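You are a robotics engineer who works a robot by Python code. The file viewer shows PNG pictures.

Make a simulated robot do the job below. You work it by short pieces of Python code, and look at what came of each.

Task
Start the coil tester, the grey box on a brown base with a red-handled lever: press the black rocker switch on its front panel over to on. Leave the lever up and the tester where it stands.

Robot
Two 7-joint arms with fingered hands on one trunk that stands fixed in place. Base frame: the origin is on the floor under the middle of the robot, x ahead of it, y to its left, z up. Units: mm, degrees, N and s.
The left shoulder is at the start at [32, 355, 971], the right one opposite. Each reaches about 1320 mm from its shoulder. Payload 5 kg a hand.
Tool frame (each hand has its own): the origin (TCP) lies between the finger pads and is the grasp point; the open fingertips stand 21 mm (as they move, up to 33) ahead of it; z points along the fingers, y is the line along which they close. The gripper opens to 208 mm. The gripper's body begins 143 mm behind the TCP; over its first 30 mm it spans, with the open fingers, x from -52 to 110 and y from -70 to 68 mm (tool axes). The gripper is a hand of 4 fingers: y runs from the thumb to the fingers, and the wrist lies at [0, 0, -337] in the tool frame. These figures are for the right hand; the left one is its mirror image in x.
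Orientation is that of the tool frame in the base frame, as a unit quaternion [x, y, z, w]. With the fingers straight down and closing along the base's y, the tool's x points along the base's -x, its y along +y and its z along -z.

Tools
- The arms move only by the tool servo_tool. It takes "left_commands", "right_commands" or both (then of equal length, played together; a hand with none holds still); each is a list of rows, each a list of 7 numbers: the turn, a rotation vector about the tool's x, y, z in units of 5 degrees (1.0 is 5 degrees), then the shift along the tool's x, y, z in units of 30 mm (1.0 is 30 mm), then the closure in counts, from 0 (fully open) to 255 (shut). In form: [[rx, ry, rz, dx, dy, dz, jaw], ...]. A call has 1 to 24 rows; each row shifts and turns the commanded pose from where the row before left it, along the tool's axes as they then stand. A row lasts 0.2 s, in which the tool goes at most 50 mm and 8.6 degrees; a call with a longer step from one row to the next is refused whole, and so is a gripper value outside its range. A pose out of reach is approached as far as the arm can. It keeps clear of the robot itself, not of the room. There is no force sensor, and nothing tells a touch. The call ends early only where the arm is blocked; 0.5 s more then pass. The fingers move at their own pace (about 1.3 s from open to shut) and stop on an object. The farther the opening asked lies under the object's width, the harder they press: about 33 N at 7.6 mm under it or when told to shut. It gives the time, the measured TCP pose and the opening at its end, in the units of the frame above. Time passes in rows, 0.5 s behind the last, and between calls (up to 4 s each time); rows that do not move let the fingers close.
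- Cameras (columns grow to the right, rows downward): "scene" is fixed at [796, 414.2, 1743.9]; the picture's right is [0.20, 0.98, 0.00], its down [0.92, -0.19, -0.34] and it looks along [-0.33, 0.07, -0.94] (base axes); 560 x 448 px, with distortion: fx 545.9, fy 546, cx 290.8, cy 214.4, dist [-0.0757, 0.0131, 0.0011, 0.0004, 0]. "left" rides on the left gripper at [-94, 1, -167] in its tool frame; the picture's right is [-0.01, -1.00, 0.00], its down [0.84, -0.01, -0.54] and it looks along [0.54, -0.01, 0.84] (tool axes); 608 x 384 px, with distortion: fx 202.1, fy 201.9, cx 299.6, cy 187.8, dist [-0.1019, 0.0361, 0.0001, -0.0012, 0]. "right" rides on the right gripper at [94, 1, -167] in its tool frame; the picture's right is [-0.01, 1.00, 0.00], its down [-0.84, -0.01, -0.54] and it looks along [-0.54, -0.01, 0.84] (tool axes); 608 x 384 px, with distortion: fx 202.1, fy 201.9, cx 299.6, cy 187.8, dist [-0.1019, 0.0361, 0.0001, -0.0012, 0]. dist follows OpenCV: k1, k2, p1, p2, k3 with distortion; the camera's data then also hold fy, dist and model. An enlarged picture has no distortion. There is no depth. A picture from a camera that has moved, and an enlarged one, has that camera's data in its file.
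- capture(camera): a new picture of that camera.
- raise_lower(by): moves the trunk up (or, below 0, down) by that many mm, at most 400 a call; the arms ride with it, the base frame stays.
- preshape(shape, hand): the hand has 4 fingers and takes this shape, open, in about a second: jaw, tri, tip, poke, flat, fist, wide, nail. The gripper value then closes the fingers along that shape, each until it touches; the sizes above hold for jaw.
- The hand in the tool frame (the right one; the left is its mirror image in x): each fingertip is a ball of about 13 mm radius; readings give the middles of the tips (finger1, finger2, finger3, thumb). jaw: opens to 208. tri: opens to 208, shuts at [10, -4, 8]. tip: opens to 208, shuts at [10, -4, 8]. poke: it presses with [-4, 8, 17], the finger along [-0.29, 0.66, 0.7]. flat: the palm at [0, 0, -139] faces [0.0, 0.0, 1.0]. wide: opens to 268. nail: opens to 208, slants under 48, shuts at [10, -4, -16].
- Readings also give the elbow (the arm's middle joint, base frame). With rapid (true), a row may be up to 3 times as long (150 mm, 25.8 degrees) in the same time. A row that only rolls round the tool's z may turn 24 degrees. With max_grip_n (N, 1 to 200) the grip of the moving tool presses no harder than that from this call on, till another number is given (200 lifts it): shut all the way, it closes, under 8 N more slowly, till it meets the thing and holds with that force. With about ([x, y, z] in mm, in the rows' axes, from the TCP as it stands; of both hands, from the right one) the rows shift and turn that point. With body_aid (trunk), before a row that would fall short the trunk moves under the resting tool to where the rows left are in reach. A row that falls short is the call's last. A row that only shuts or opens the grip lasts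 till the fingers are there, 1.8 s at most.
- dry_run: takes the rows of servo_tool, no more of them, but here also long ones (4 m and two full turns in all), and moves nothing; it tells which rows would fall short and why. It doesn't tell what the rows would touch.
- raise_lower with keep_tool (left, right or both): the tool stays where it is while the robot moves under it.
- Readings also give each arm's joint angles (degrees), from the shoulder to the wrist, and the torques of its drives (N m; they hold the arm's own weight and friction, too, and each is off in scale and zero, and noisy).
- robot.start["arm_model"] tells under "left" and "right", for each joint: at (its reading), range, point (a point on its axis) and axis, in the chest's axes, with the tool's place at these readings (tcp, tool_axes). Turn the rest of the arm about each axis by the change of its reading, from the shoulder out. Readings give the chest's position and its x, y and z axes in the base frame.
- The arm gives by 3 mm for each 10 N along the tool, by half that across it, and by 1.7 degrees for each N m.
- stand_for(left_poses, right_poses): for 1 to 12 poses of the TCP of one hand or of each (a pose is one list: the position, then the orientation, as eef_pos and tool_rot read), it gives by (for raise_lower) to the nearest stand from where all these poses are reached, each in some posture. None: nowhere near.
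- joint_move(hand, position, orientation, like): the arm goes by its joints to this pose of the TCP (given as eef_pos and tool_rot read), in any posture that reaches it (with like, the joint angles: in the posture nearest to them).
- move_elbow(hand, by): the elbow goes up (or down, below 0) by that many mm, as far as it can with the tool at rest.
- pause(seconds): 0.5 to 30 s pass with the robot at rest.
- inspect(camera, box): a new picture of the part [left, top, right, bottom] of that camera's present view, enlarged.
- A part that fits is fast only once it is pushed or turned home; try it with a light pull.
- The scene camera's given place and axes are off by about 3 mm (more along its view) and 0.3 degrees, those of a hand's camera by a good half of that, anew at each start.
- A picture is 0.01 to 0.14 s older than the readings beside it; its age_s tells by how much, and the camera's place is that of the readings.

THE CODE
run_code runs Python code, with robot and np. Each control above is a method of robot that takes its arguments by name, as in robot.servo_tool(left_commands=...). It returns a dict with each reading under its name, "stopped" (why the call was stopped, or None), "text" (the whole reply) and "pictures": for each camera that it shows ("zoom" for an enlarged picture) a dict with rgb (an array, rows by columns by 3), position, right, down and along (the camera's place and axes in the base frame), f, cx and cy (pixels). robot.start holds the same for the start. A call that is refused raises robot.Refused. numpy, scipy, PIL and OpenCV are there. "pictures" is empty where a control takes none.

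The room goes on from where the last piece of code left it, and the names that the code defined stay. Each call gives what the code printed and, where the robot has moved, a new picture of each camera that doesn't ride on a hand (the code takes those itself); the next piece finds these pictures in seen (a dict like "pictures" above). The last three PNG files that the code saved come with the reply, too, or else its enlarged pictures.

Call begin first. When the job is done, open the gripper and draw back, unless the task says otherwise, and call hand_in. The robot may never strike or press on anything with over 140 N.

Request:
begin()

```text
The code runs in /workdir/runs/start0.
time_s: 0.0
left_eef_pos: [414.9, 813.6, 1003.4]
left_tool_rot: [-0.363, 0.932, 0.0, 0.0]
left_gripper_width: 208.0
left_shape: jaw
left_fingertips: [[-28.8, 116.8, 7.6], [29.2, 117.4, 8.2], [29.2, -117.1, 7.9], [-28.5, -117.0, 7.8]]
left_joint angles: [28.3, 117.8, -7.4, 97.6, -61.4, 105.4, -44.0]
left_joint torques: [21.76, 38.5, 22.82, -11.44, 0.0, -0.03, -0.43]
left_elbow: [-34.6, 805.3, 1197.6]
right_eef_pos: [549.4, 157.6, 968.8]
right_tool_rot: [-0.363, 0.932, 0.0, 0.0]
right_gripper_width: 207.8
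right_shape: jaw
right_fingertips: [[29.1, 116.5, 9.4], [-28.5, 115.7, 9.1], [-28.6, -116.1, 8.8], [29.0, -117.2, 8.4]]
right_joint angles: [105.7, -6.3, -64.9, 79.5, 99.4, -115.2, -41.8]
right_joint torques: [54.85, 1.09, 21.03, -3.71, -0.05, 1.08, 0.18]
right_elbow: [518.9, -265.9, 1102.1]
trunk travel left (down, up): [-350.0, 271.0]
chest position: [12.2, 0.4, 971.5]
chest axes: [[0.9988, 0.0, -0.0481], [0.0, 1.0, 0.0], [0.0481, 0.0, 0.9988]]
at 0 s; pictures: scene
```

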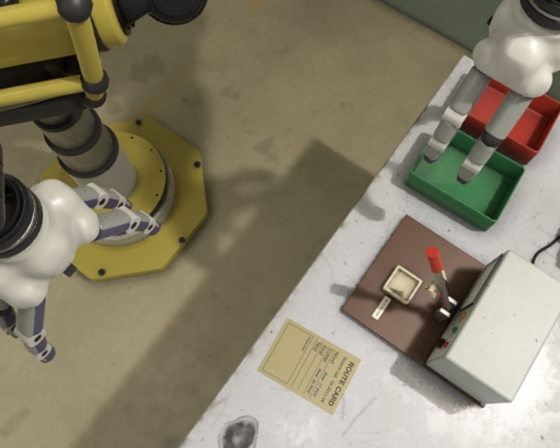

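```python
from PIL import Image
print(robot.start.keys())
print(robot.start['arm_model'])
print({k:v for k,v in robot.start['pictures']['scene'].items() if k!='rgb'})
r=robot.inspect(camera='scene',box=[330,200,560,420]); Image.fromarray(r['pictures']['zoom']['rgb']).save('a.png')
r=robot.capture(camera='left'); Image.fromarray(r['pictures']['left']['rgb']).save('b.png')
r=robot.capture(camera='right'); Image.fromarray(r['pictures']['right']['rgb']).save('c.png')
print(r['text'])
```

```text
dict_keys(['stopped', 'text', 'time_s', 'left_eef_pos', 'left_tool_rot', 'left_gripper_width', 'left_shape', 'left_fingertips', 'left_joint angles', 'left_joint torques', 'left_elbow', 'right_eef_pos', 'right_tool_rot', 'right_gripper_width', 'right_shape', 'right_fingertips', 'right_joint angles', 'right_joint torques', 'right_elbow', 'trunk travel left (down, up)', 'chest position', 'chest axes', 'pictures', 'arm_model'])
{'left': {'at': [28.33, 117.84, -7.42, 97.63, -61.45, 105.44, -43.98], 'range': [[-66.0, 170.0], [-23.0, 147.0], [-147.0, 147.0], [2.0, 144.0], [-164.0, 164.0], [-115.0, 115.0], [-172.0, 172.0]], 'point': [[20.0, 268.6, 0.0], [20.0, 355.3, 0.0], [-13.9, 490.5, 62.8], [-58.4, 808.2, 223.2], [80.7, 832.4, 287.2], [384.0, 814.0, 387.0], [386.7, 814.0, 332.1]], 'axis': [[0.0, -1.0, 0.0], [0.8802, 0.0, 0.4746], [0.2216, -0.8843, -0.4111], [0.3024, 0.4631, -0.8331], [-0.9483, 0.0576, -0.3122], [0.0597, 0.9982, 0.0028], [-0.0481, 0.0, 0.9988]], 'slides': [False, False, False, False, False, False, False], 'tcp': [400.3, 814.0, 50.3], 'tool_axes': [[-0.7354, -0.6768, -0.0354], [-0.676, 0.7362, -0.0326], [0.0481, 0.0, -0.9988]]}, 'right': {'at': [105.74, -6.34, -64.88, 79.54, 99.44, -115.17, -41.75], 'range': [[-66.0, 170.0], [-23.0, 147.0], [-147.0, 147.0], [2.0, 144.0],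 [-164.0, 164.0], [-115.0, 115.0], [-172.0, 172.0]], 'point': [[20.0, -268.6, 0.0], [20.0, -355.3, 0.0], [166.3, -338.4, 41.2], [499.7, -265.6, 151.6], [530.9, -131.4, 222.7], [520.0, 158.0, 358.3], [522.6, 158.0, 303.4]], 'axis': [[0.0, -1.0, 0.0], [0.2712, 0.0, -0.9625], [0.9566, 0.1104, 0.2696], [-0.2005, -0.4219, 0.8842], [-0.0342, 0.905, 0.4241], [0.9987, 0.0151, 0.0481], [0.0481, 0.0, -0.9988]], 'slides': [False, False, False, False, False, False, False], 'tcp': [536.2, 158.0, 21.6], 'tool_axes': [[-0.735, -0.6771, -0.0354], [-0.6763, 0.7359, -0.0326], [0.0481, 0.0, -0.9988]]}}
{'position': array([ 796. ,  414.2, 1743.9]), 'right': array([0.2006, 0.9797, 0.    ]), 'down': array([ 0.922 , -0.1888, -0.338 ]), 'along': array([-0.3312,  0.0678, -0.9411]), 'f': 545.9, 'cx': 290.8, 'cy': 214.4, 'fy': 546.0, 'dist': array([-0.0757,  0.0131,  0.0011,  0.0004,  0.    ]), 'model': 'radial', 'age_s': 0.026}
taken
at 0 s; pictures: a.png, b.png, c.png
```

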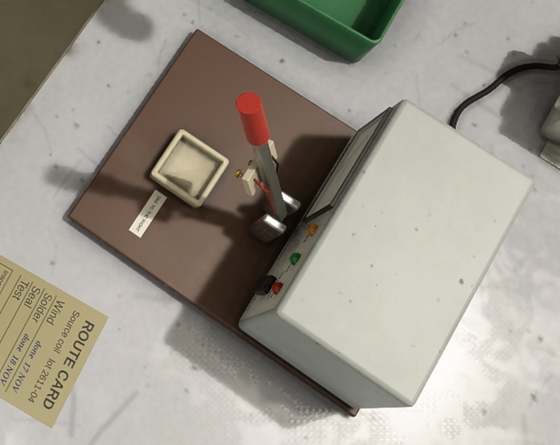

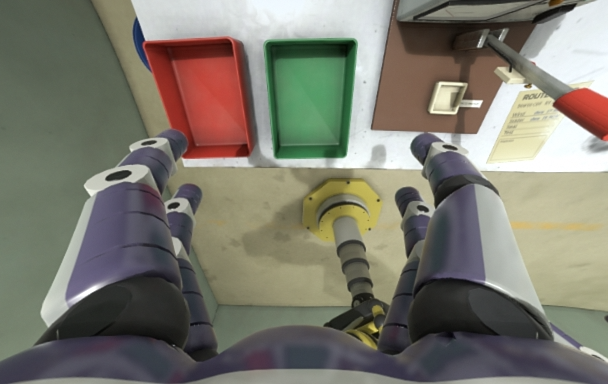

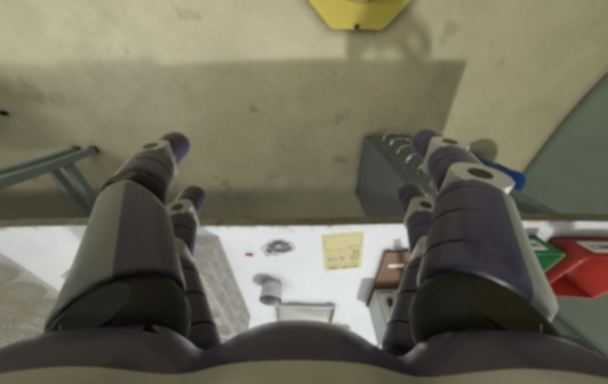

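```python
import cv2
from scipy.spatial.transform import Rotation as Rot
np.set_printoptions(precision=2,suppress=True)
def ray(p,u,v):
    f=p['f'];fy=p.get('fy',f)
    if p.get('dist') is not None:
        K=np.array([[f,0,p['cx']],[0,fy,p['cy']],[0,0,1]])
        xy=cv2.undistortPointsIter(np.array([[[u,v]]],float),K,np.array(p['dist']),None,None,(3,100,1e-9))[0,0]
    else: xy=((u-p['cx'])/f,(v-p['cy'])/fy)
    d=xy[0]*np.array(p['right'])+xy[1]*np.array(p['down'])+np.array(p['along'])
    return np.array(p['position'],float),d/np.linalg.norm(d)
def proj(p,X):
    d=np.array(X,float)-p['position']
    c=np.array([d@p['right'],d@p['down'],d@p['along']])
    f=p['f'];fy=p.get('fy',f)
    K=np.array([[f,0,p['cx']],[0,fy,p['cy']],[0,0,1]])
    dist=np.array(p['dist']) if p.get('dist') is not None else np.zeros(5)
    return cv2.projectPoints(c[None],np.zeros(3),np.zeros(3),K,dist)[0][0,0]
def tri(*obs):
    A=np.zeros((3,3));b=np.zeros(3);rs=[ray(*o) for o in obs]
    for o,d in rs:
        M=np.eye(3)-np.outer(d,d);A+=M;b+=M@o
    X=np.linalg.solve(A,b)
    return X,[round(float(np.linalg.norm(np.cross(X-o,d))),1) for o,d in rs]
def onz(p,u,v,z):
    o,d=ray(p,u,v);return o+d*(z-o[2])/d[2]
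def save(p,n,s=1):
    im=Image.fromarray(p['rgb'])
    if s!=1: im=im.resize((int(im.width*s),int(im.height*s)),Image.LANCZOS)
    im.save(n)
S0=robot.start['pictures']['scene']
Z0=robot.inspect(camera='scene',box=[330,200,560,420])['pictures']['zoom']
L0=robot.capture(camera='left')['pictures']['left']
Z1=robot.inspect(camera='scene',box=[410,270,500,370])['pictures']['zoom'];save(Z1,'a.png')
ZL=robot.inspect(camera='left',box=[360,0,608,180])['pictures']['zoom'];save(ZL,'b.png')
print({k:v for k,v in ZL.items() if k!='rgb'},ZL['rgb'].shape)
print('base corner L',tri((Z0,196,30),(L0,372,129)))
print('base corner R',tri((Z0,69,217),(L0,477,133)))
print('nest',tri((Z0,190,168),(L0,447,97)))
```

```text
{'position': array([ 482.4,  878.7, 1169.2]), 'right': array([ 0.69, -0.73, -0.  ]), 'down': array([-0.61, -0.58,  0.54]), 'along': array([-0.39, -0.37, -0.84]), 'f': 399.7, 'cx': -70.5, 'cy': 399.4, 'age_s': 0.03} (384, 608, 3)
base corner L (array([499.29, 696.73, 775.14]), [0.3, 0.3])
base corner R (array([650.31, 535.62, 782.04]), [0.0, 0.0])
nest (array([631.49, 651.96, 790.73]), [1.1, 1.1])
at 0 s; pictures: a.png, b.png
```

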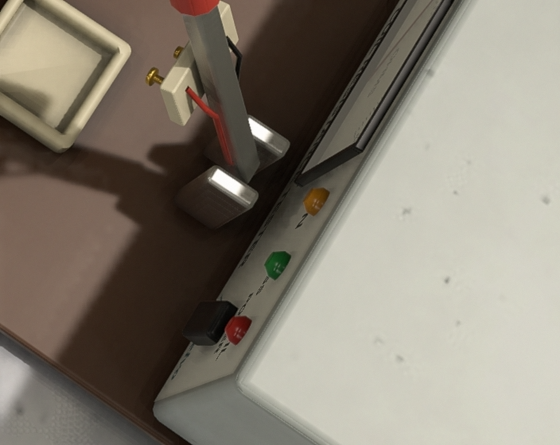

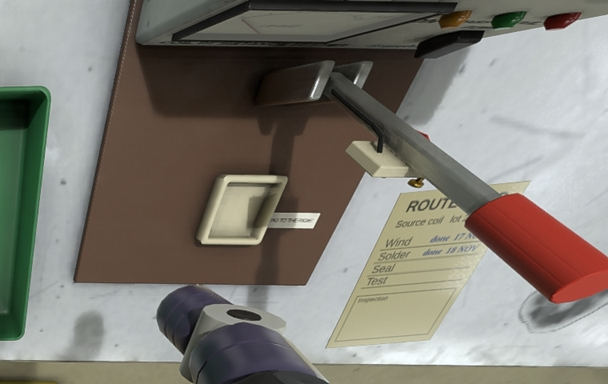

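```python
print('amber',tri((Z1,316,202),(ZL,454,19)))
print('green',tri((Z1,278,265),(ZL,508,19)))
print('red',tri((Z1,238,329),(ZL,561,20)))
print('rocker',tri((Z1,209,322),(ZL,449,44)))
print('handle tip',tri((Z0,248,103),(ZL,585,285)))
print('handle base',tri((Z0,258,140),(ZL,492,212)))
print('pivot',tri((Z1,245,175),(ZL,335,80)))
for z in (780,):
    print('box bottom right',onz(Z1,155,408,z), 'left', onz(ZL,135,42,z))
    print('base far right',onz(Z0,355,415,z))
for z in (900,920,940,960):
    print(z,[onz(Z0,u,v,z) for u,v in [(276,308),(402,100),(532,178),(415,405)]])
print('table edge',[onz(S0,u,v,765) for u,v in [(180,448),(465,57)]])
```

```text
amber (array([715.3 , 712.63, 878.87]), [1.1, 1.1])
green (array([734.27, 692.15, 879.78]), [1.2, 1.2])
red (array([753.04, 671.39, 880.29]), [1.3, 1.3])
rocker (array([746.12, 675.24, 834.11]), [1.4, 1.4])
handle tip (array([ 630.95,  650.72, 1006.28]), [0.0, 0.0])
handle base (array([648.57, 664.31, 959.05]), [1.1, 1.1])
pivot (array([694.69, 705.91, 828.24]), [0.4, 0.4])
box bottom right [769.57 659.32 780.  ] left [631.92 812.4  780.  ]
base far right [860.81 733.46 780.  ]
900 [array([767.32, 659.25, 900.  ]), array([629.85, 808.31, 900.  ]), array([711.75, 887.94, 900.  ]), array([855.  , 739.46, 900.  ])]
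920 [array([768.  , 653.44, 920.  ]), array([633.78, 798.97, 920.  ]), array([713.75, 876.71, 920.  ]), array([853.6 , 731.75, 920.  ])]
940 [array([768.68, 647.63, 940.  ]), array([637.72, 789.63, 940.  ]), array([715.75, 865.49, 940.  ]), array([852.2 , 724.04, 940.  ])]
960 [array([769.36, 641.83, 960.  ]), array([641.66, 780.29, 960.  ]), array([717.74, 854.26, 960.  ]), array([850.8 , 716.34, 960.  ])]
table edge [array([821.24, 219.48, 765.  ]), array([172.84, 925.81, 765.  ])]
at 0 s; pictures: none, as the robot has not moved
```

```python
N=np.array([0.735,0.678,0]);N/=np.linalg.norm(N);U=np.array([N[1],-N[0],0]);ZZ=np.array([0,0,1.])
def W(u,n,z): return u*U+n*N+z*ZZ
def P(X): X=np.array(X);return np.array([X@U,X@N,X[2]])
last=dict(robot.start)
def upd(r):
    for k,v in r.items():
        if k!='pictures': last[k]=v
    return r
def pose(h): return np.array(last[h+'_eef_pos'],float),Rot.from_quat(last[h+'_tool_rot'])
def rows_to(h,pos,R=None,jaw=0,step=30,astep=6,start=None):
    p0,R0=start if start else pose(h)
    if R is None:R=R0
    rv=(R0.inv()*R).as_rotvec();d=np.array(pos)-p0
    n=max(1,int(np.ceil(max(np.linalg.norm(d)/step,np.degrees(np.linalg.norm(rv))/astep))))
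    rows=[]
    for i in range(n):
        Ri=R0*Rot.from_rotvec(rv*i/n)
        rows.append(list(np.degrees(rv)/n/5)+list(Ri.inv().apply(d/n)/30)+[jaw])
    return [[float(x) for x in r] for r in rows]
def show(h):
    p,R=pose(h);print(h,'pos',p,'unz',P(p),'q',last[h+'_tool_rot'],'elbow',last[h+'_elbow'],'joints',last[h+'_joint angles'],'stopped',last['stopped'])
def go(h,pos,R=None,jaw=0,step=30,astep=6):
    rows=rows_to(h,pos,R,jaw,step,astep)
    for i in range(0,len(rows),24):
        r=upd(robot.servo_tool(**{h+'_commands':rows[i:i+24]}))
        if r['stopped']: print(r['text']);break
    show(h);return r
print(robot.dry_run(right_commands=rows_to('right',[560,-200,970]))['text'])
r=go('right',[560,-200,970])
print(r['text'])
p,R=pose('left')
print(robot.dry_run(left_commands=rows_to('left',W(-300,740,1050)))['text'])
```

```text
every row is in reach
right fingertips at the last pose, as now bent (base frame): [[460.0, -133.0, 960.0], [502.0, -94.0, 960.0], [659.0, -265.0, 960.0], [617.0, -305.0, 961.0]]
right pos [ 560.  -199.   969.8] unz [525.97 276.69 969.8 ] q [-0.364, 0.931, 0.005, 0.002] elbow [409.4, -626.7, 1175.3] joints [120.6, 36.7, -84.1, 107.1, 118.8, -103.4, -57.5] stopped None
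time_s: 2.9
left_eef_pos: [414.8, 813.8, 1003.4]
left_tool_rot: [-0.363, 0.932, -0.001, 0.0]
left_gripper_width: 208.0
left_shape: jaw
left_fingertips: [[-28.8, 116.8, 7.6], [29.2, 117.4, 8.2], [29.2, -117.1, 7.9], [-28.5, -117.0, 7.8]]
left_joint angles: [28.4, 117.8, -7.4, 97.6, -61.4, 105.5, -44.0]
left_joint torques: [21.6, 39.66, 24.2, -10.54, -0.07, -0.03, -0.52]
left_elbow: [-34.0, 809.1, 1194.7]
right_eef_pos: [560.0, -199.0, 969.8]
right_tool_rot: [-0.364, 0.931, 0.005, 0.002]
right_gripper_width: 207.8
right_shape: jaw
right_fingertips: [[29.1, 116.5, 9.4], [-28.5, 115.7, 9.1], [-28.4, -117.0, 8.7], [29.0, -117.2, 8.4]]
right_joint angles: [120.6, 36.7, -84.1, 107.1, 118.8, -103.4, -57.5]
right_joint torques: [47.0, -8.33, 20.12, -8.51, -0.02, 1.25, 0.23]
right_elbow: [409.4, -626.7, 1175.3]
right joints allow a turn about the tool's z of: [260.0, -120.0]
trunk travel left (down, up): [-350.0, 271.0]
chest position: [12.2, 0.6, 971.1]
chest axes: [[0.9988, 0.0, -0.0484], [0.0, 1.0, -0.0002], [0.0484, 0.0002, 0.9988]]
every row is in reach
left fingertips at the last pose, as now bent (base frame): [[283.0, 828.0, 1042.0], [240.0, 789.0, 1042.0], [398.0, 616.0, 1042.0], [441.0, 656.0, 1042.0]]
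at 3 s; pictures: scene
```

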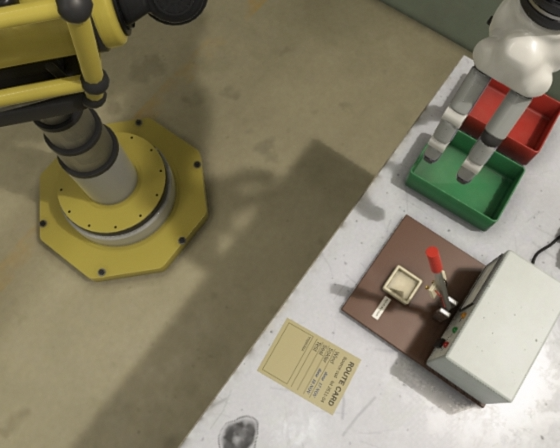

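```python
print([ (onz(S0,u,v,0),P(onz(S0,u,v,0))) for u,v in [(382,0),(462,50)]])
print([ (onz(L0,u,v,0),P(onz(L0,u,v,0))) for u,v in [(218,305),(330,305),(500,305),(200,260)]])
print(P(last['left_elbow']))
r=go('left',W(-260,740,1040))
r=upd(robot.preshape(shape='poke',hand='left'));print(r['text'])
L1=robot.capture(camera='left')['pictures']['left'];save(L1,'a.png',1.5)
```

```text
[(array([-641.69, 1082.62,    0.  ]), array([-1230.85,   262.38,     0.  ])), (array([-347.49, 1324.46,    0.  ]), array([-1209.13,   642.61,     0.  ]))]
[(array([-1905.55,   -61.73,     0.  ]), array([-1246.65, -1442.5 ,     0.  ])), (array([-986.99, -993.44,    0.  ]), array([   61.  , -1399.06,     0.  ])), (array([  393.06, -2615.95,     0.  ]), array([ 2189.32, -1484.78,     0.  ])), (array([-1277.53,   490.49,     0.  ]), array([-1226.73,  -606.46,     0.  ]))]
[-617.77  523.6  1194.7 ]
left pos [ 369.2  692.7 1037.5] unz [-258.83  741.05 1037.5 ] q [-0.363, 0.932, 0.006, 0.004] elbow [-88.0, 749.4, 1269.5] joints [31.2, 129.6, -7.3, 110.3, -48.8, 99.5, -36.3] stopped None
time_s: 6.0
left_eef_pos: [369.0, 692.6, 1037.4]
left_tool_rot: [-0.363, 0.932, 0.0, 0.0]
left_gripper_width: 0.0
left_shape: poke
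left_fingertips: [[-29.6, 15.4, -47.3], [29.6, 16.5, -49.0], [28.5, -15.0, -49.0], [-2.6, 4.8, 8.8]]
left_joint angles: [31.0, 129.3, -7.4, 109.8, -48.3, 99.9, -36.6]
left_joint torques: [16.9, 30.06, 19.33, -15.7, -0.21, -0.01, -0.4]
left_elbow: [-85.9, 751.2, 1271.0]
right_eef_pos: [560.2, -199.1, 970.2]
right_tool_rot: [-0.363, 0.932, 0.001, 0.0]
right_gripper_width: 207.8
right_shape: jaw
right_fingertips: [[29.1, 116.5, 9.4], [-28.5, 115.7, 9.1], [-28.4, -117.0, 8.7], [29.0, -117.2, 8.4]]
right_joint angles: [120.7, 36.4, -84.3, 106.9, 118.7, -103.8, -57.4]
right_joint torques: [47.72, -8.6, 18.17, -10.32, 0.03, 1.19, 0.07]
right_elbow: [411.2, -628.7, 1177.9]
trunk travel left (down, up): [-350.0, 271.0]
chest position: [12.2, 0.4, 971.8]
chest axes: [[0.9988, 0.0, -0.048], [0.0, 1.0, 0.0], [0.048, 0.0, 0.9988]]
at 6 s; pictures: scene, a.png
```

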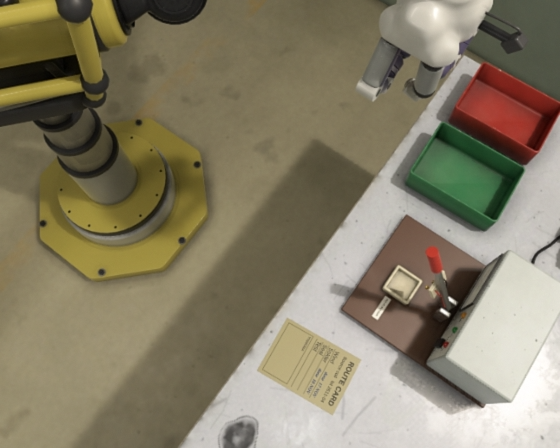

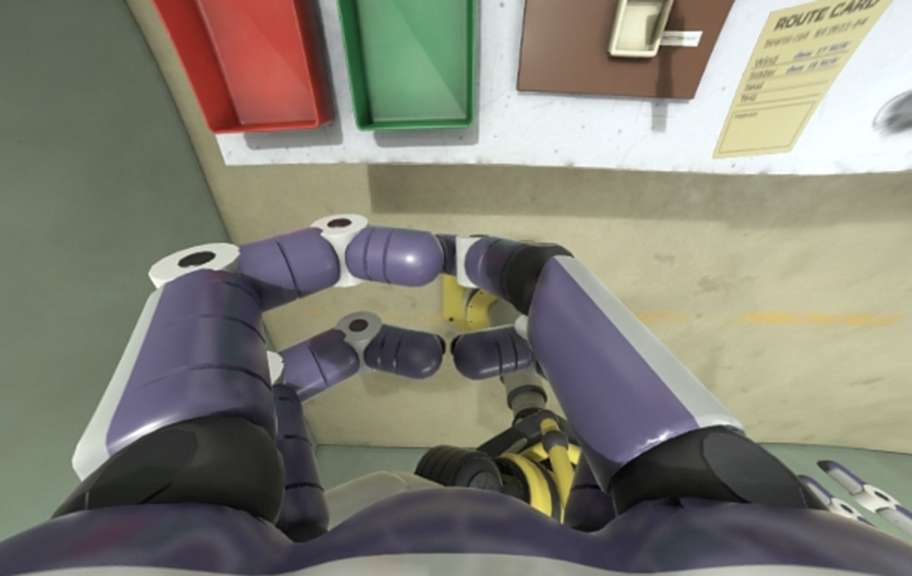

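```python
def orient(yaw,tilt,roll):
    # yaw: pointing toward -U (left) positive; tilt: down; roll 0: tool x down (camera on top); roll 90: x to -U, y up
    h=np.cos(np.radians(yaw))*N-np.sin(np.radians(yaw))*U
    z=np.cos(np.radians(tilt))*h-np.sin(np.radians(tilt))*ZZ
    x=-(np.sin(np.radians(tilt))*h+np.cos(np.radians(tilt))*ZZ)
    y=np.cross(z,x)
    R=Rot.from_matrix(np.array([x,y,z]).T)
    return R*Rot.from_euler('z',roll,degrees=True)
print(orient(0,90,0).as_quat(), orient(0,30,90).as_matrix().T@np.array([U,N,ZZ]).T)
st=pose('left')
for name,pos,R in [('view0',W(50,780,900),orient(0,35,0)),('view1',W(70,820,880),orient(15,30,0)),('view90',W(40,850,880),orient(20,30,90)),('press90',W(10,990,834),orient(25,30,90))]:
    mid=W(50,700,1020)
    rows=rows_to('left',mid,None,step=200,astep=60)+rows_to('left',pos,R,step=50,astep=10,start=(mid,st[1]))
    print(name,len(rows),robot.dry_run(left_commands=rows)['text'])
```

```text
[-0.36  0.93  0.    0.  ] [[-1.   -0.   -0.  ]
 [-0.    0.5   0.87]
 [-0.    0.87 -0.5 ]]
view0 8 every row is in reach
left fingertips at the last pose, as now bent (base frame): [[579.0, 489.0, 953.0], [553.0, 466.0, 907.0], [574.0, 443.0, 907.0], [609.0, 502.0, 900.0]]
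view1 9 every row is in reach
left fingertips at the last pose, as now bent (base frame): [[621.0, 491.0, 931.0], [605.0, 465.0, 882.0], [631.0, 449.0, 882.0], [650.0, 515.0, 880.0]]
view90 11 every row is in reach
left fingertips at the last pose, as now bent (base frame): [[661.0, 505.0, 920.0], [609.0, 530.0, 921.0], [602.0, 516.0, 894.0], [658.0, 555.0, 882.0]]
press90 11 every row is in reach
left fingertips at the last pose, as now bent (base frame): [[747.0, 623.0, 874.0], [693.0, 643.0, 875.0], [687.0, 629.0, 848.0], [740.0, 673.0, 836.0]]
at 6 s; pictures: scene
```

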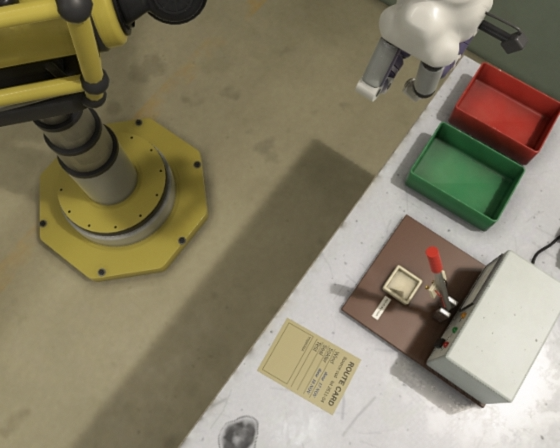

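```python
r=go('left',W(60,700,1020))
r=go('left',W(70,780,900),orient(15,30,90))
L2=robot.capture(camera='left')['pictures']['left'];save(L2,'a.png',1.5)
print(proj(L2,[746,675,834]))
```

```text
left pos [ 551.7  433.8 1022.5] unz [  55.21  699.65 1022.5 ] q [-0.364, 0.931, 0.002, 0.0] elbow [160.6, 692.1, 1334.2] joints [-12.0, 136.4, 36.0, 105.5, -43.6, 89.8, -10.9] stopped None
left pos [623.6 473.2 901.6] unz [ 75.   779.21 901.6 ] q [0.24, 0.832, 0.481, 0.141] elbow [327.3, 610.2, 1303.4] joints [-35.4, 146.9, 46.5, 132.6, -102.7, 103.2, -40.1] stopped None
[268.31 118.31]
at 13 s; pictures: scene, a.png
```

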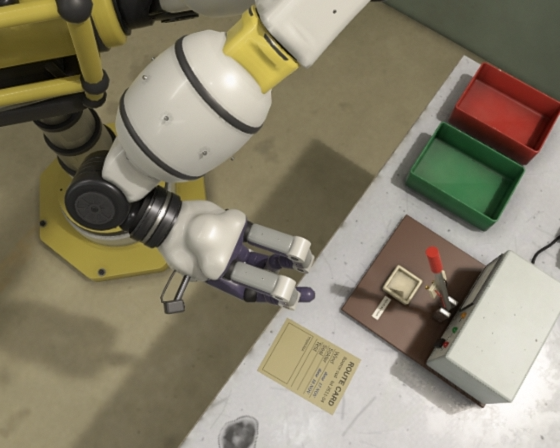

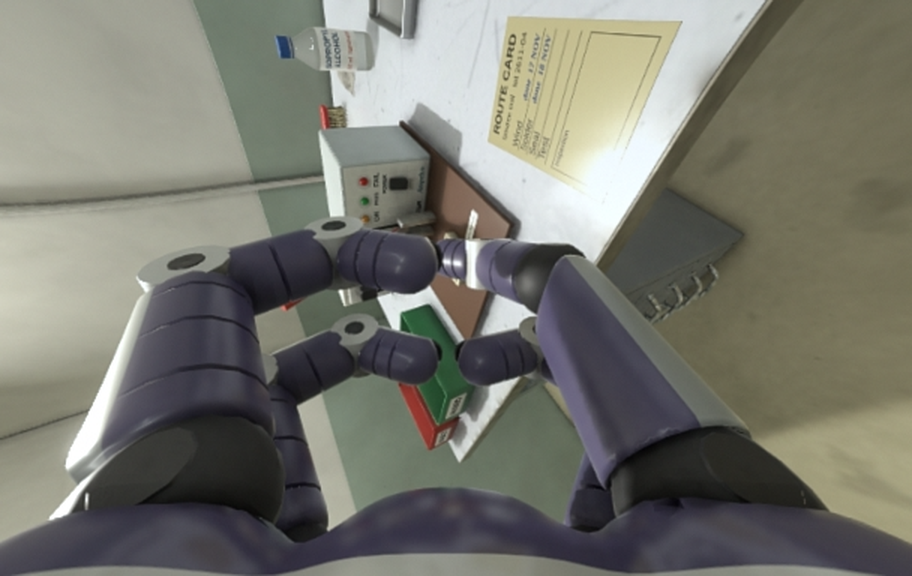

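```python
def saverot(p,n,s=1):
    im=Image.fromarray(np.rot90(p['rgb'],-1).copy())
    if s!=1: im=im.resize((int(im.width*s),int(im.height*s)),Image.LANCZOS)
    im.save(n)
Z2=robot.inspect(camera='left',box=[215,90,317,154])['pictures']['zoom'];saverot(Z2,'a.png',1.6)
print({k:v for k,v in Z2.items() if k!='rgb'},Z2['rgb'].shape, P(Z2['position']))
```

```text
{'position': array([624.1, 301.3, 984. ]), 'right': array([-0.25, -0.43, -0.87]), 'down': array([-0.97,  0.05,  0.25]), 'along': array([-0.07,  0.9 , -0.43]), 'f': 1146.2, 'cx': 502.1, 'cy': 576.4, 'age_s': 0.044} (384, 608, 3) [201.69 663.03 984.  ]
at 13 s; pictures: a.png
```

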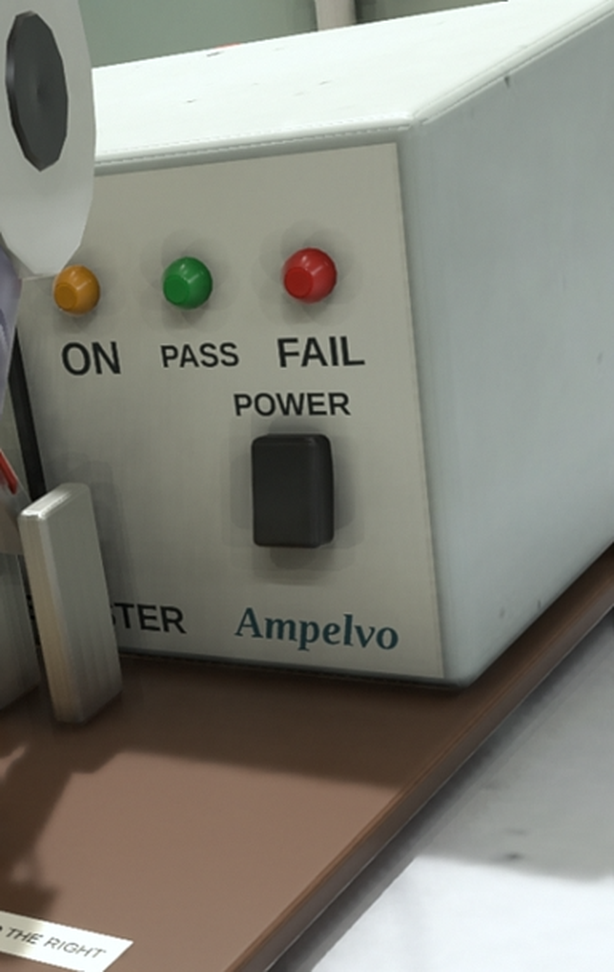

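```python
R1=orient(30,30,90)
print(robot.dry_run(left_commands=rows_to('left',W(100,915,870),R1))['text'])
r=go('left',W(100,915,870),R1,step=20,astep=3)
L3=robot.capture(camera='left')['pictures']['left'];save(L3,'a.png',1.5)
c=proj(L3,[746,675,840]);print(c,P(L3['position']))
Z3=robot.inspect(camera='left',box=[int(c[0]-51),int(c[1]-32),int(c[0]+51),int(c[1]+32)])['pictures']['zoom'];saverot(Z3,'b.png',1.6)
```

```text
every row is in reach
left fingertips at the last pose, as now bent (base frame): [[757.0, 504.0, 909.0], [702.0, 521.0, 909.0], [696.0, 504.0, 878.0], [743.0, 555.0, 862.0]]
left pos [740.4 547.8 865.2] unz [ 99.36 915.64 865.2 ] q [0.132, 0.857, 0.493, 0.071] elbow [392.5, 611.3, 1226.9] joints [-48.6, 146.8, 46.8, 108.6, -106.8, 106.1, -46.4] stopped None
[273.68 154.57] [251.46 838.06 951.3 ]
at 15 s; pictures: scene, a.png, b.png
```

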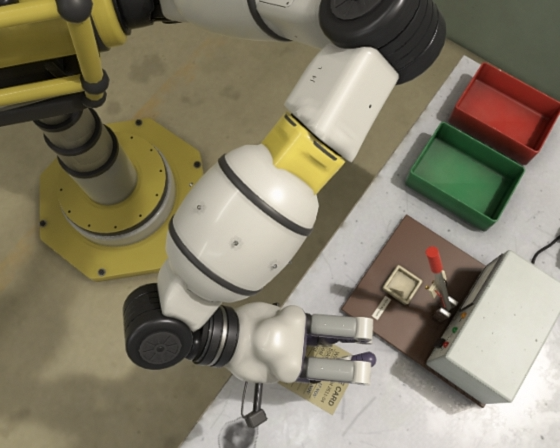

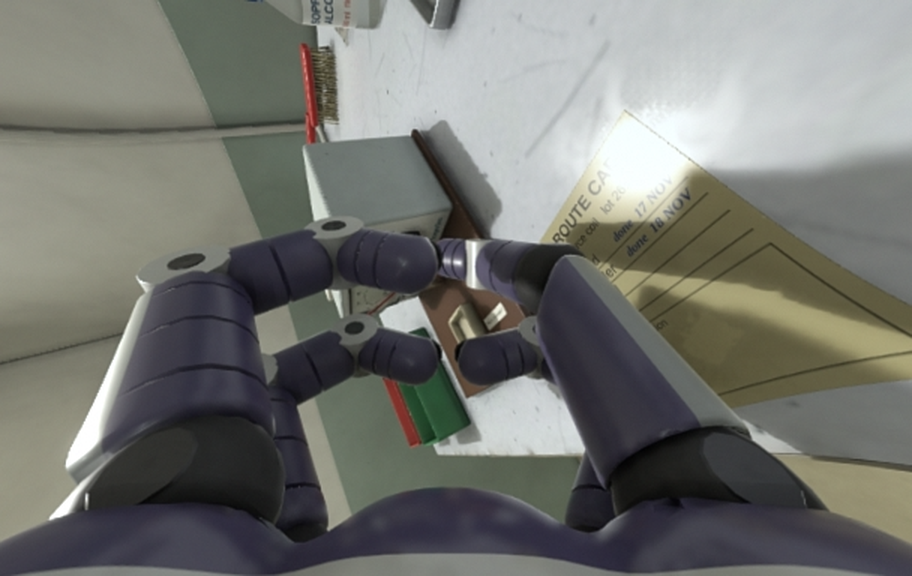

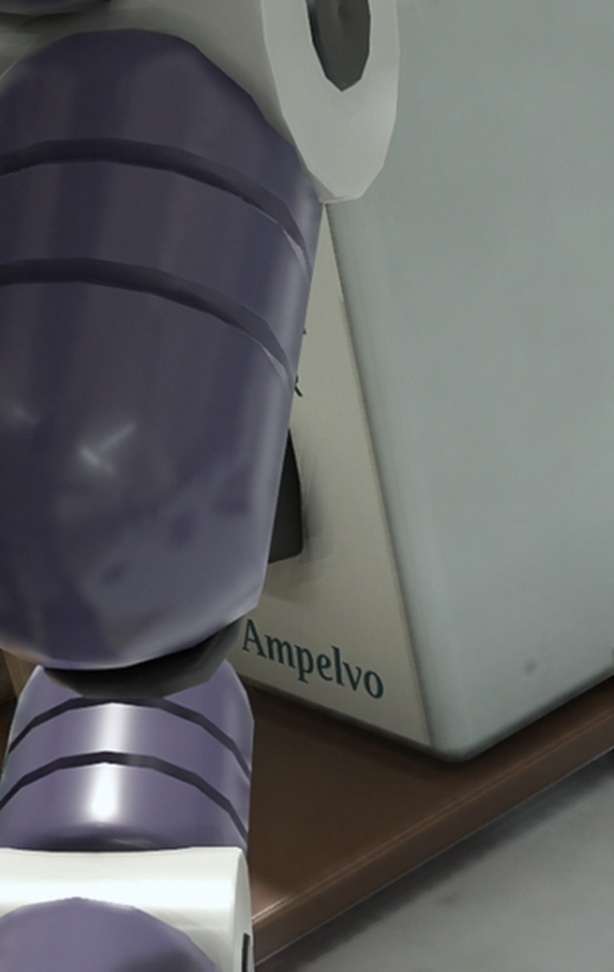

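```python
r=go('left',W(58,905,870),R1,step=15,astep=3)
L3=robot.capture(camera='left')['pictures']['left'];save(L3,'a.png',1.5)
c=proj(L3,[746,675,840]);print(c,P(L3['position']))
Z3=robot.inspect(camera='left',box=[int(c[0]-51),int(c[1]-32),int(c[0]+51),int(c[1]+32)])['pictures']['zoom'];saverot(Z3,'b.png',1.6)
```

```text
left pos [704.5 569.3 870.1] unz [ 59.22 903.83 870.1 ] q [0.129, 0.857, 0.493, 0.079] elbow [366.5, 643.3, 1228.9] joints [-45.6, 142.5, 45.5, 115.0, -108.1, 106.9, -44.6] stopped None
[278.62 131.04] [209.44 825.4  957.  ]
at 16 s; pictures: scene, a.png, b.png
```

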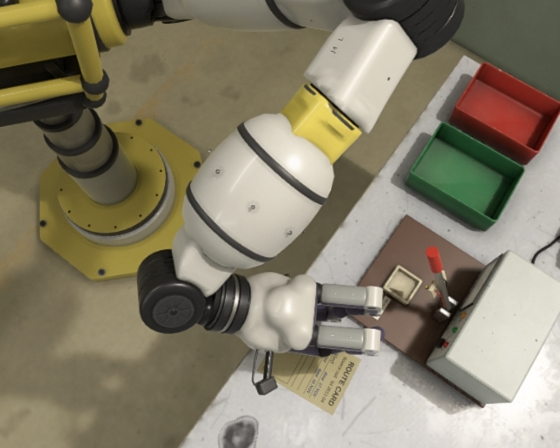

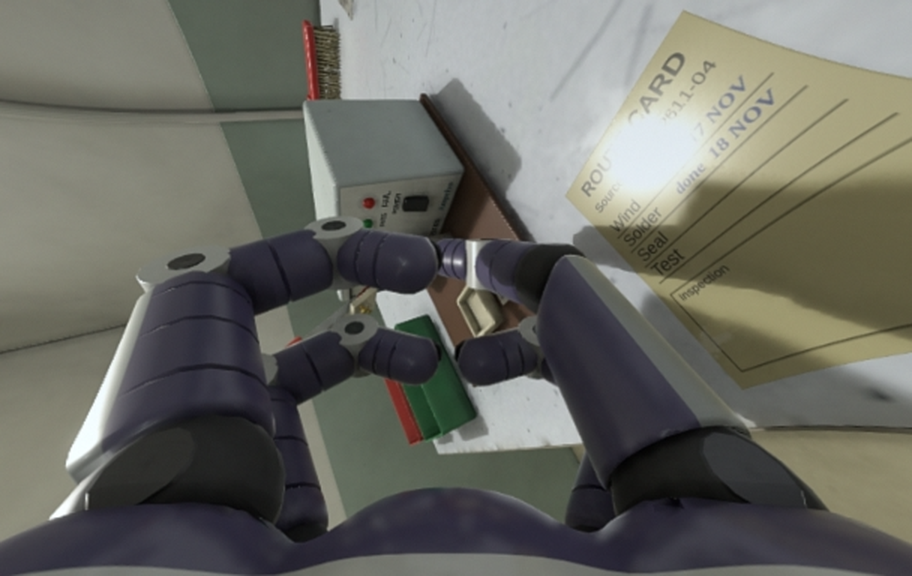

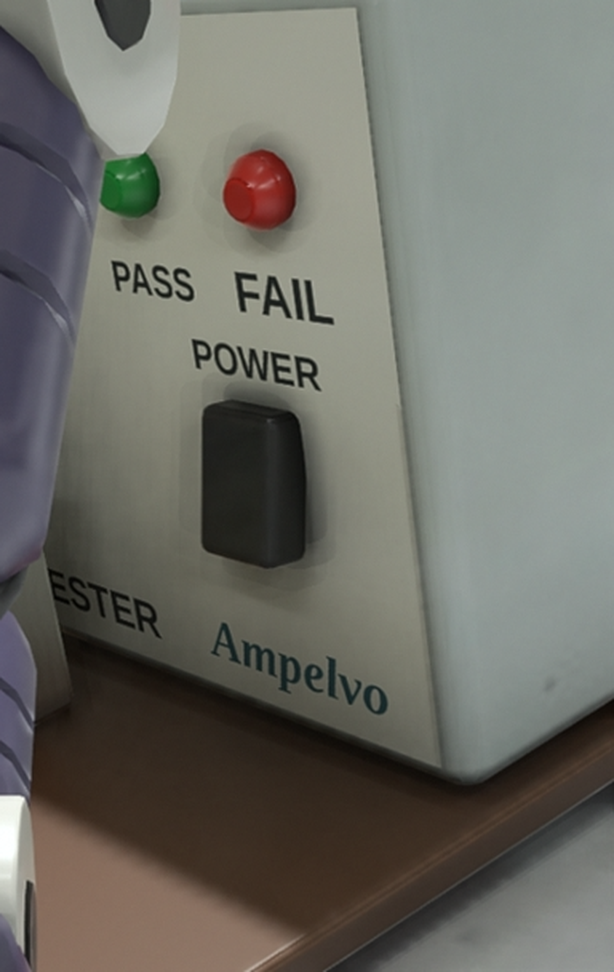

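```python
def ob(p,x,y,s=1.6): return (p,(y+.5)/s-.5,383-((x+.5)/s-.5))
for n,a,b in [('TL',(253,440),(204,408)),('TR',(314,438),(266,420)),('BL',(255,543),(203,555)),('BR',(317,546),(270,567)),('red',(299,284),(238,196)),('panTR',(398,144),(357,9)),('panBR',(443,677),(441,768)),('P',(236,395),(193,341)),('A',(235,636),(211,654))]:
    X,e=tri(ob(Z2,*a),ob(Z3,*b));print(n,P(X),e)
X,e=tri(ob(Z2,299,284),ob(Z3,238,196),(Z1,230,322),(ZL,562,28));print(P(X),e)
# overlay on scene zoom
Z1b=robot.inspect(camera='scene',box=[410,270,500,370])['pictures']['zoom']
im=cv2.resize(Z1b['rgb'],None,fx=2,fy=2,interpolation=cv2.INTER_CUBIC)
for a,b in [((253,440),(204,408)),((314,438),(266,420)),((255,543),(203,555)),((317,546),(270,567)),((299,284),(238,196)),((398,144),(357,9)),((443,677),(441,768))]:
    X,e=tri(ob(Z2,*a),ob(Z3,*b));q=proj(Z1b,X)*2+.5
    cv2.circle(im,(int(q[0]),int(q[1])),3,(0,255,255),-1)
Image.fromarray(im).save('a.png')
im=np.clip((np.rot90(Z3['rgb'],-1)[230:380,100:220]/255.)**0.5*300,0,255).astype(np.uint8)
Image.fromarray(im).resize((720,900),Image.LANCZOS).save('b.png')
```

```text
TL [  -4.98 1003.45  852.63] [0.7, 0.7]
TR [   9.95 1002.02  853.65] [0.6, 0.6]
BL [ -4.23 997.88 830.63] [0.1, 0.1]
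BR [  9.36 999.16 830.6 ] [0.6, 0.6]
red [  10.25 1002.58  886.49] [1.1, 1.1]
panTR [  30.78 1007.67  910.13] [0.7, 0.7]
panBR [  29.67 1008.62  796.93] [0.5, 0.5]
P [ -10.27 1007.81  861.2 ] [0.7, 0.7]
A [ -19.14 1008.17  802.77] [0.8, 0.8]
[  13.44 1002.88  886.44] [3.0, 2.9, 4.7, 2.9]
at 16 s; pictures: a.png, b.png
```

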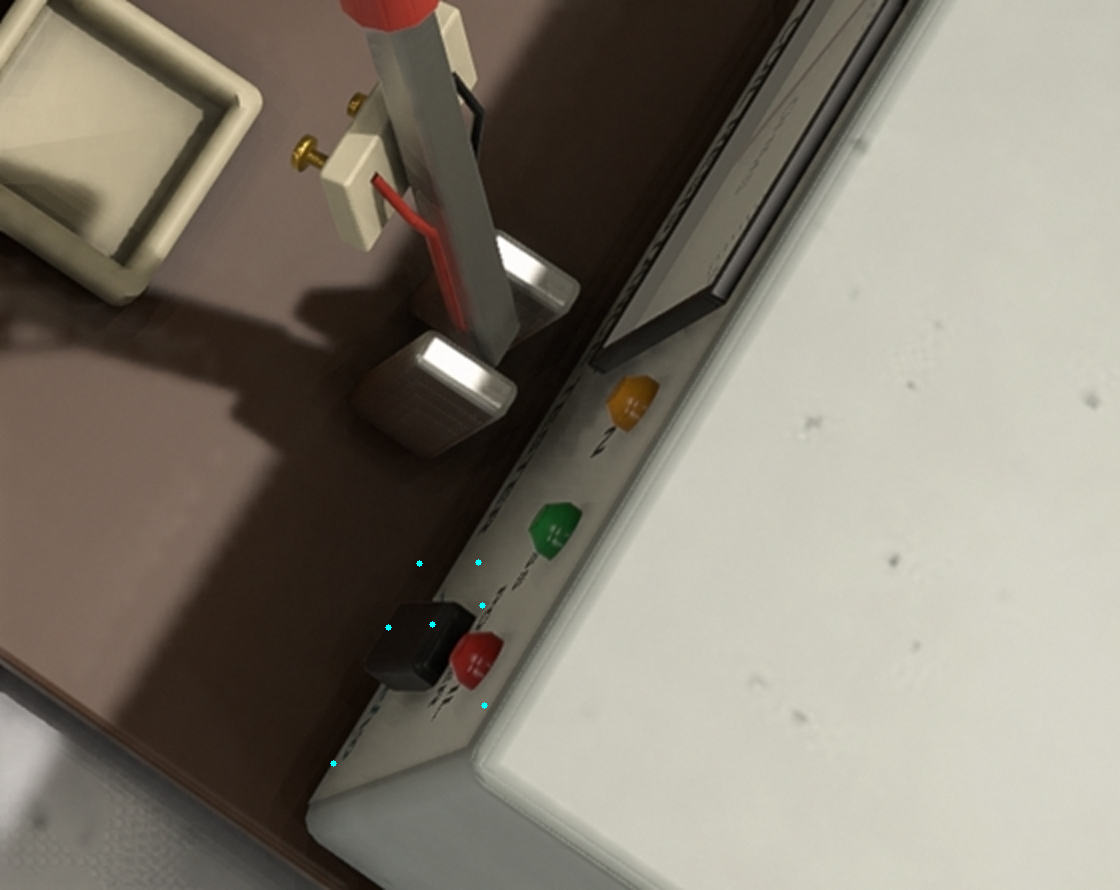

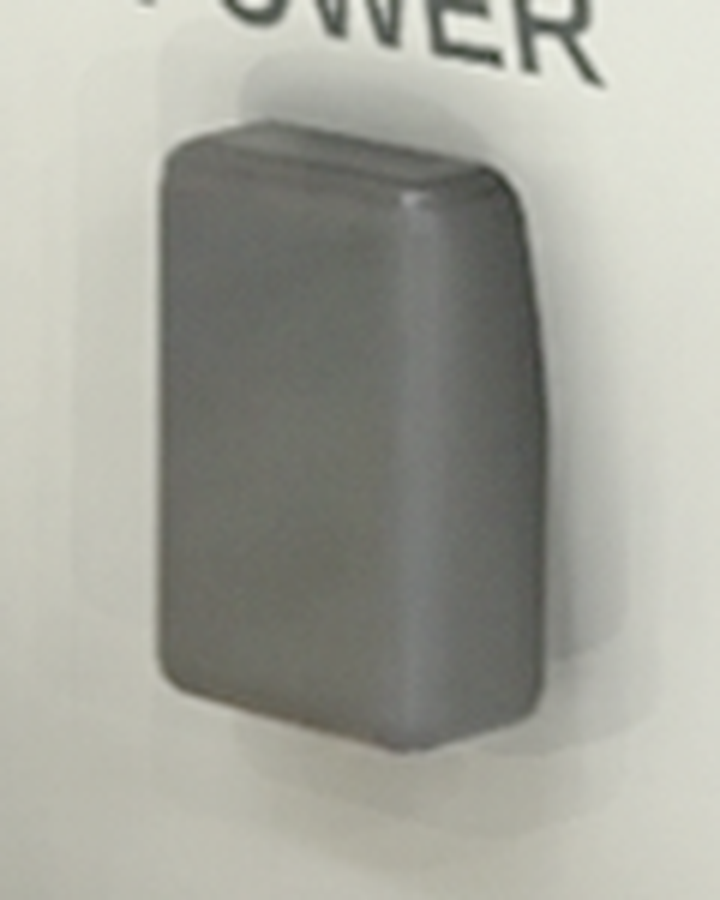

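```python
p,R=pose('left')
def totool(cam,u,v,x):
    o,d=ray(cam,u,v);o=R.inv().apply(o-p);d=R.inv().apply(d)
    return o+d*(x-o[0])/d[0]
for n,u,v,x in [('f1 PIP',187,261,-44),('f1 DIP',337,225,-42),('f2 DIP',356,327,17),('f3 DIP',533,326,17),('f1 tip',415,262,-29.6),('thumb white',472,262,-25),('thumb dark',550,265,-38),('f1 MCP',170,480,-44)]:
    print(n,totool(L3,u/1.5,v/1.5,x))
for n,t in zip('123T',last['left_fingertips']):print(n,proj(L3,p+R.apply(t))*1.5)
print('cross L top',P(tri((Z1,226,5),(ZL,350,145))[0]), tri((Z1,226,5),(ZL,350,145))[1])
print('screw', P(tri((Z1,153,77),(ZL,415,183))[0]),tri((Z1,153,77),(ZL,415,183))[1])
for z in (890,900,910,920):print(z,[P(onz(Z1,u,v,z)) for u,v in [(162,88),(182,125),(226,3),(153,77)]])
print('bracket',[P(onz(Z1,u,v,845)) for u,v in [(215,166),(257,195),(250,205)]],[P(onz(Z1,u,v,785)) for u,v in [(176,200),(215,228)]])
print('nest',[P(onz(Z0,u,v,797)) for u,v in [(182,130),(230,162),(198,208),(150,175)]])
print('base',P([499.29, 696.73, 775.14]),P([650.31, 535.62, 782.04]))
for n,a,b in [('boxBR',(455,688),(470,783))]:
    X,e=tri(ob(Z2,*a),ob(Z3,*b));print(n,P(X),e)
ZS=robot.inspect(camera='scene',box=[260,250,460,410])['pictures']['zoom'];save(ZS,'a.png',1.6)
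ZH=robot.inspect(camera='left',box=[200,110,440,270])['pictures']['zoom'];save(ZH,'b.png',1.6)
```

```text
f1 PIP [-44.    92.11 -80.16]
f1 DIP [-42.    51.21 -43.22]
f2 DIP [ 17.    51.92 -42.68]
f3 DIP [ 17.   -44.86 -40.54]
f1 tip [-29.6   16.48 -53.78]
thumb white [-25.    -8.58 -44.84]
thumb dark [-38.   -35.25 -70.09]
f1 MCP [ -44.     43.52 -147.3 ]
1 [412.16 263.89]
2 [416.17 357.01]
3 [484.77 359.73]
T [453.06 255.28]
cross L top [-76.73 947.8  895.46] [5.0, 5.0]
screw [-35.46 934.36 904.53] [0.2, 0.2]
890 [array([-38.58, 940.1 , 890.  ]), array([-31.14, 952.92, 890.  ]), array([-79.59, 942.94, 890.  ]), array([-40.16, 935.36, 890.  ])]
900 [array([-35.37, 939.23, 900.  ]), array([-28.02, 951.9 , 900.  ]), array([-75.9 , 942.04, 900.  ]), array([-36.93, 934.55, 900.  ])]
910 [array([-32.17, 938.36, 910.  ]), array([-24.9 , 950.88, 910.  ]), array([-72.22, 941.13, 910.  ]), array([-33.71, 933.73, 910.  ])]
920 [array([-28.96, 937.49, 920.  ]), array([-21.78, 949.86, 920.  ]), array([-68.53, 940.23, 920.  ]), array([-30.48, 932.92, 920.  ])]
bracket [array([-38.99, 975.62, 845.  ]), array([-38.76, 994.01, 845.  ]), array([-33.96, 993.76, 845.  ])] [array([-36.31, 977.18, 785.  ]), array([-35.8 , 995.55, 785.  ])]
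nest [array([-74.86, 880.55, 797.  ]), array([-74.9 , 931.02, 797.  ]), array([-22.92, 929.47, 797.  ]), array([-23.11, 879.23, 797.  ])]
base [-173.59  839.4   775.14] [ 47.23 841.17 782.04]
boxBR [  29.21 1014.69  791.05] [0.4, 0.4]
at 16 s; pictures: a.png, b.png
```

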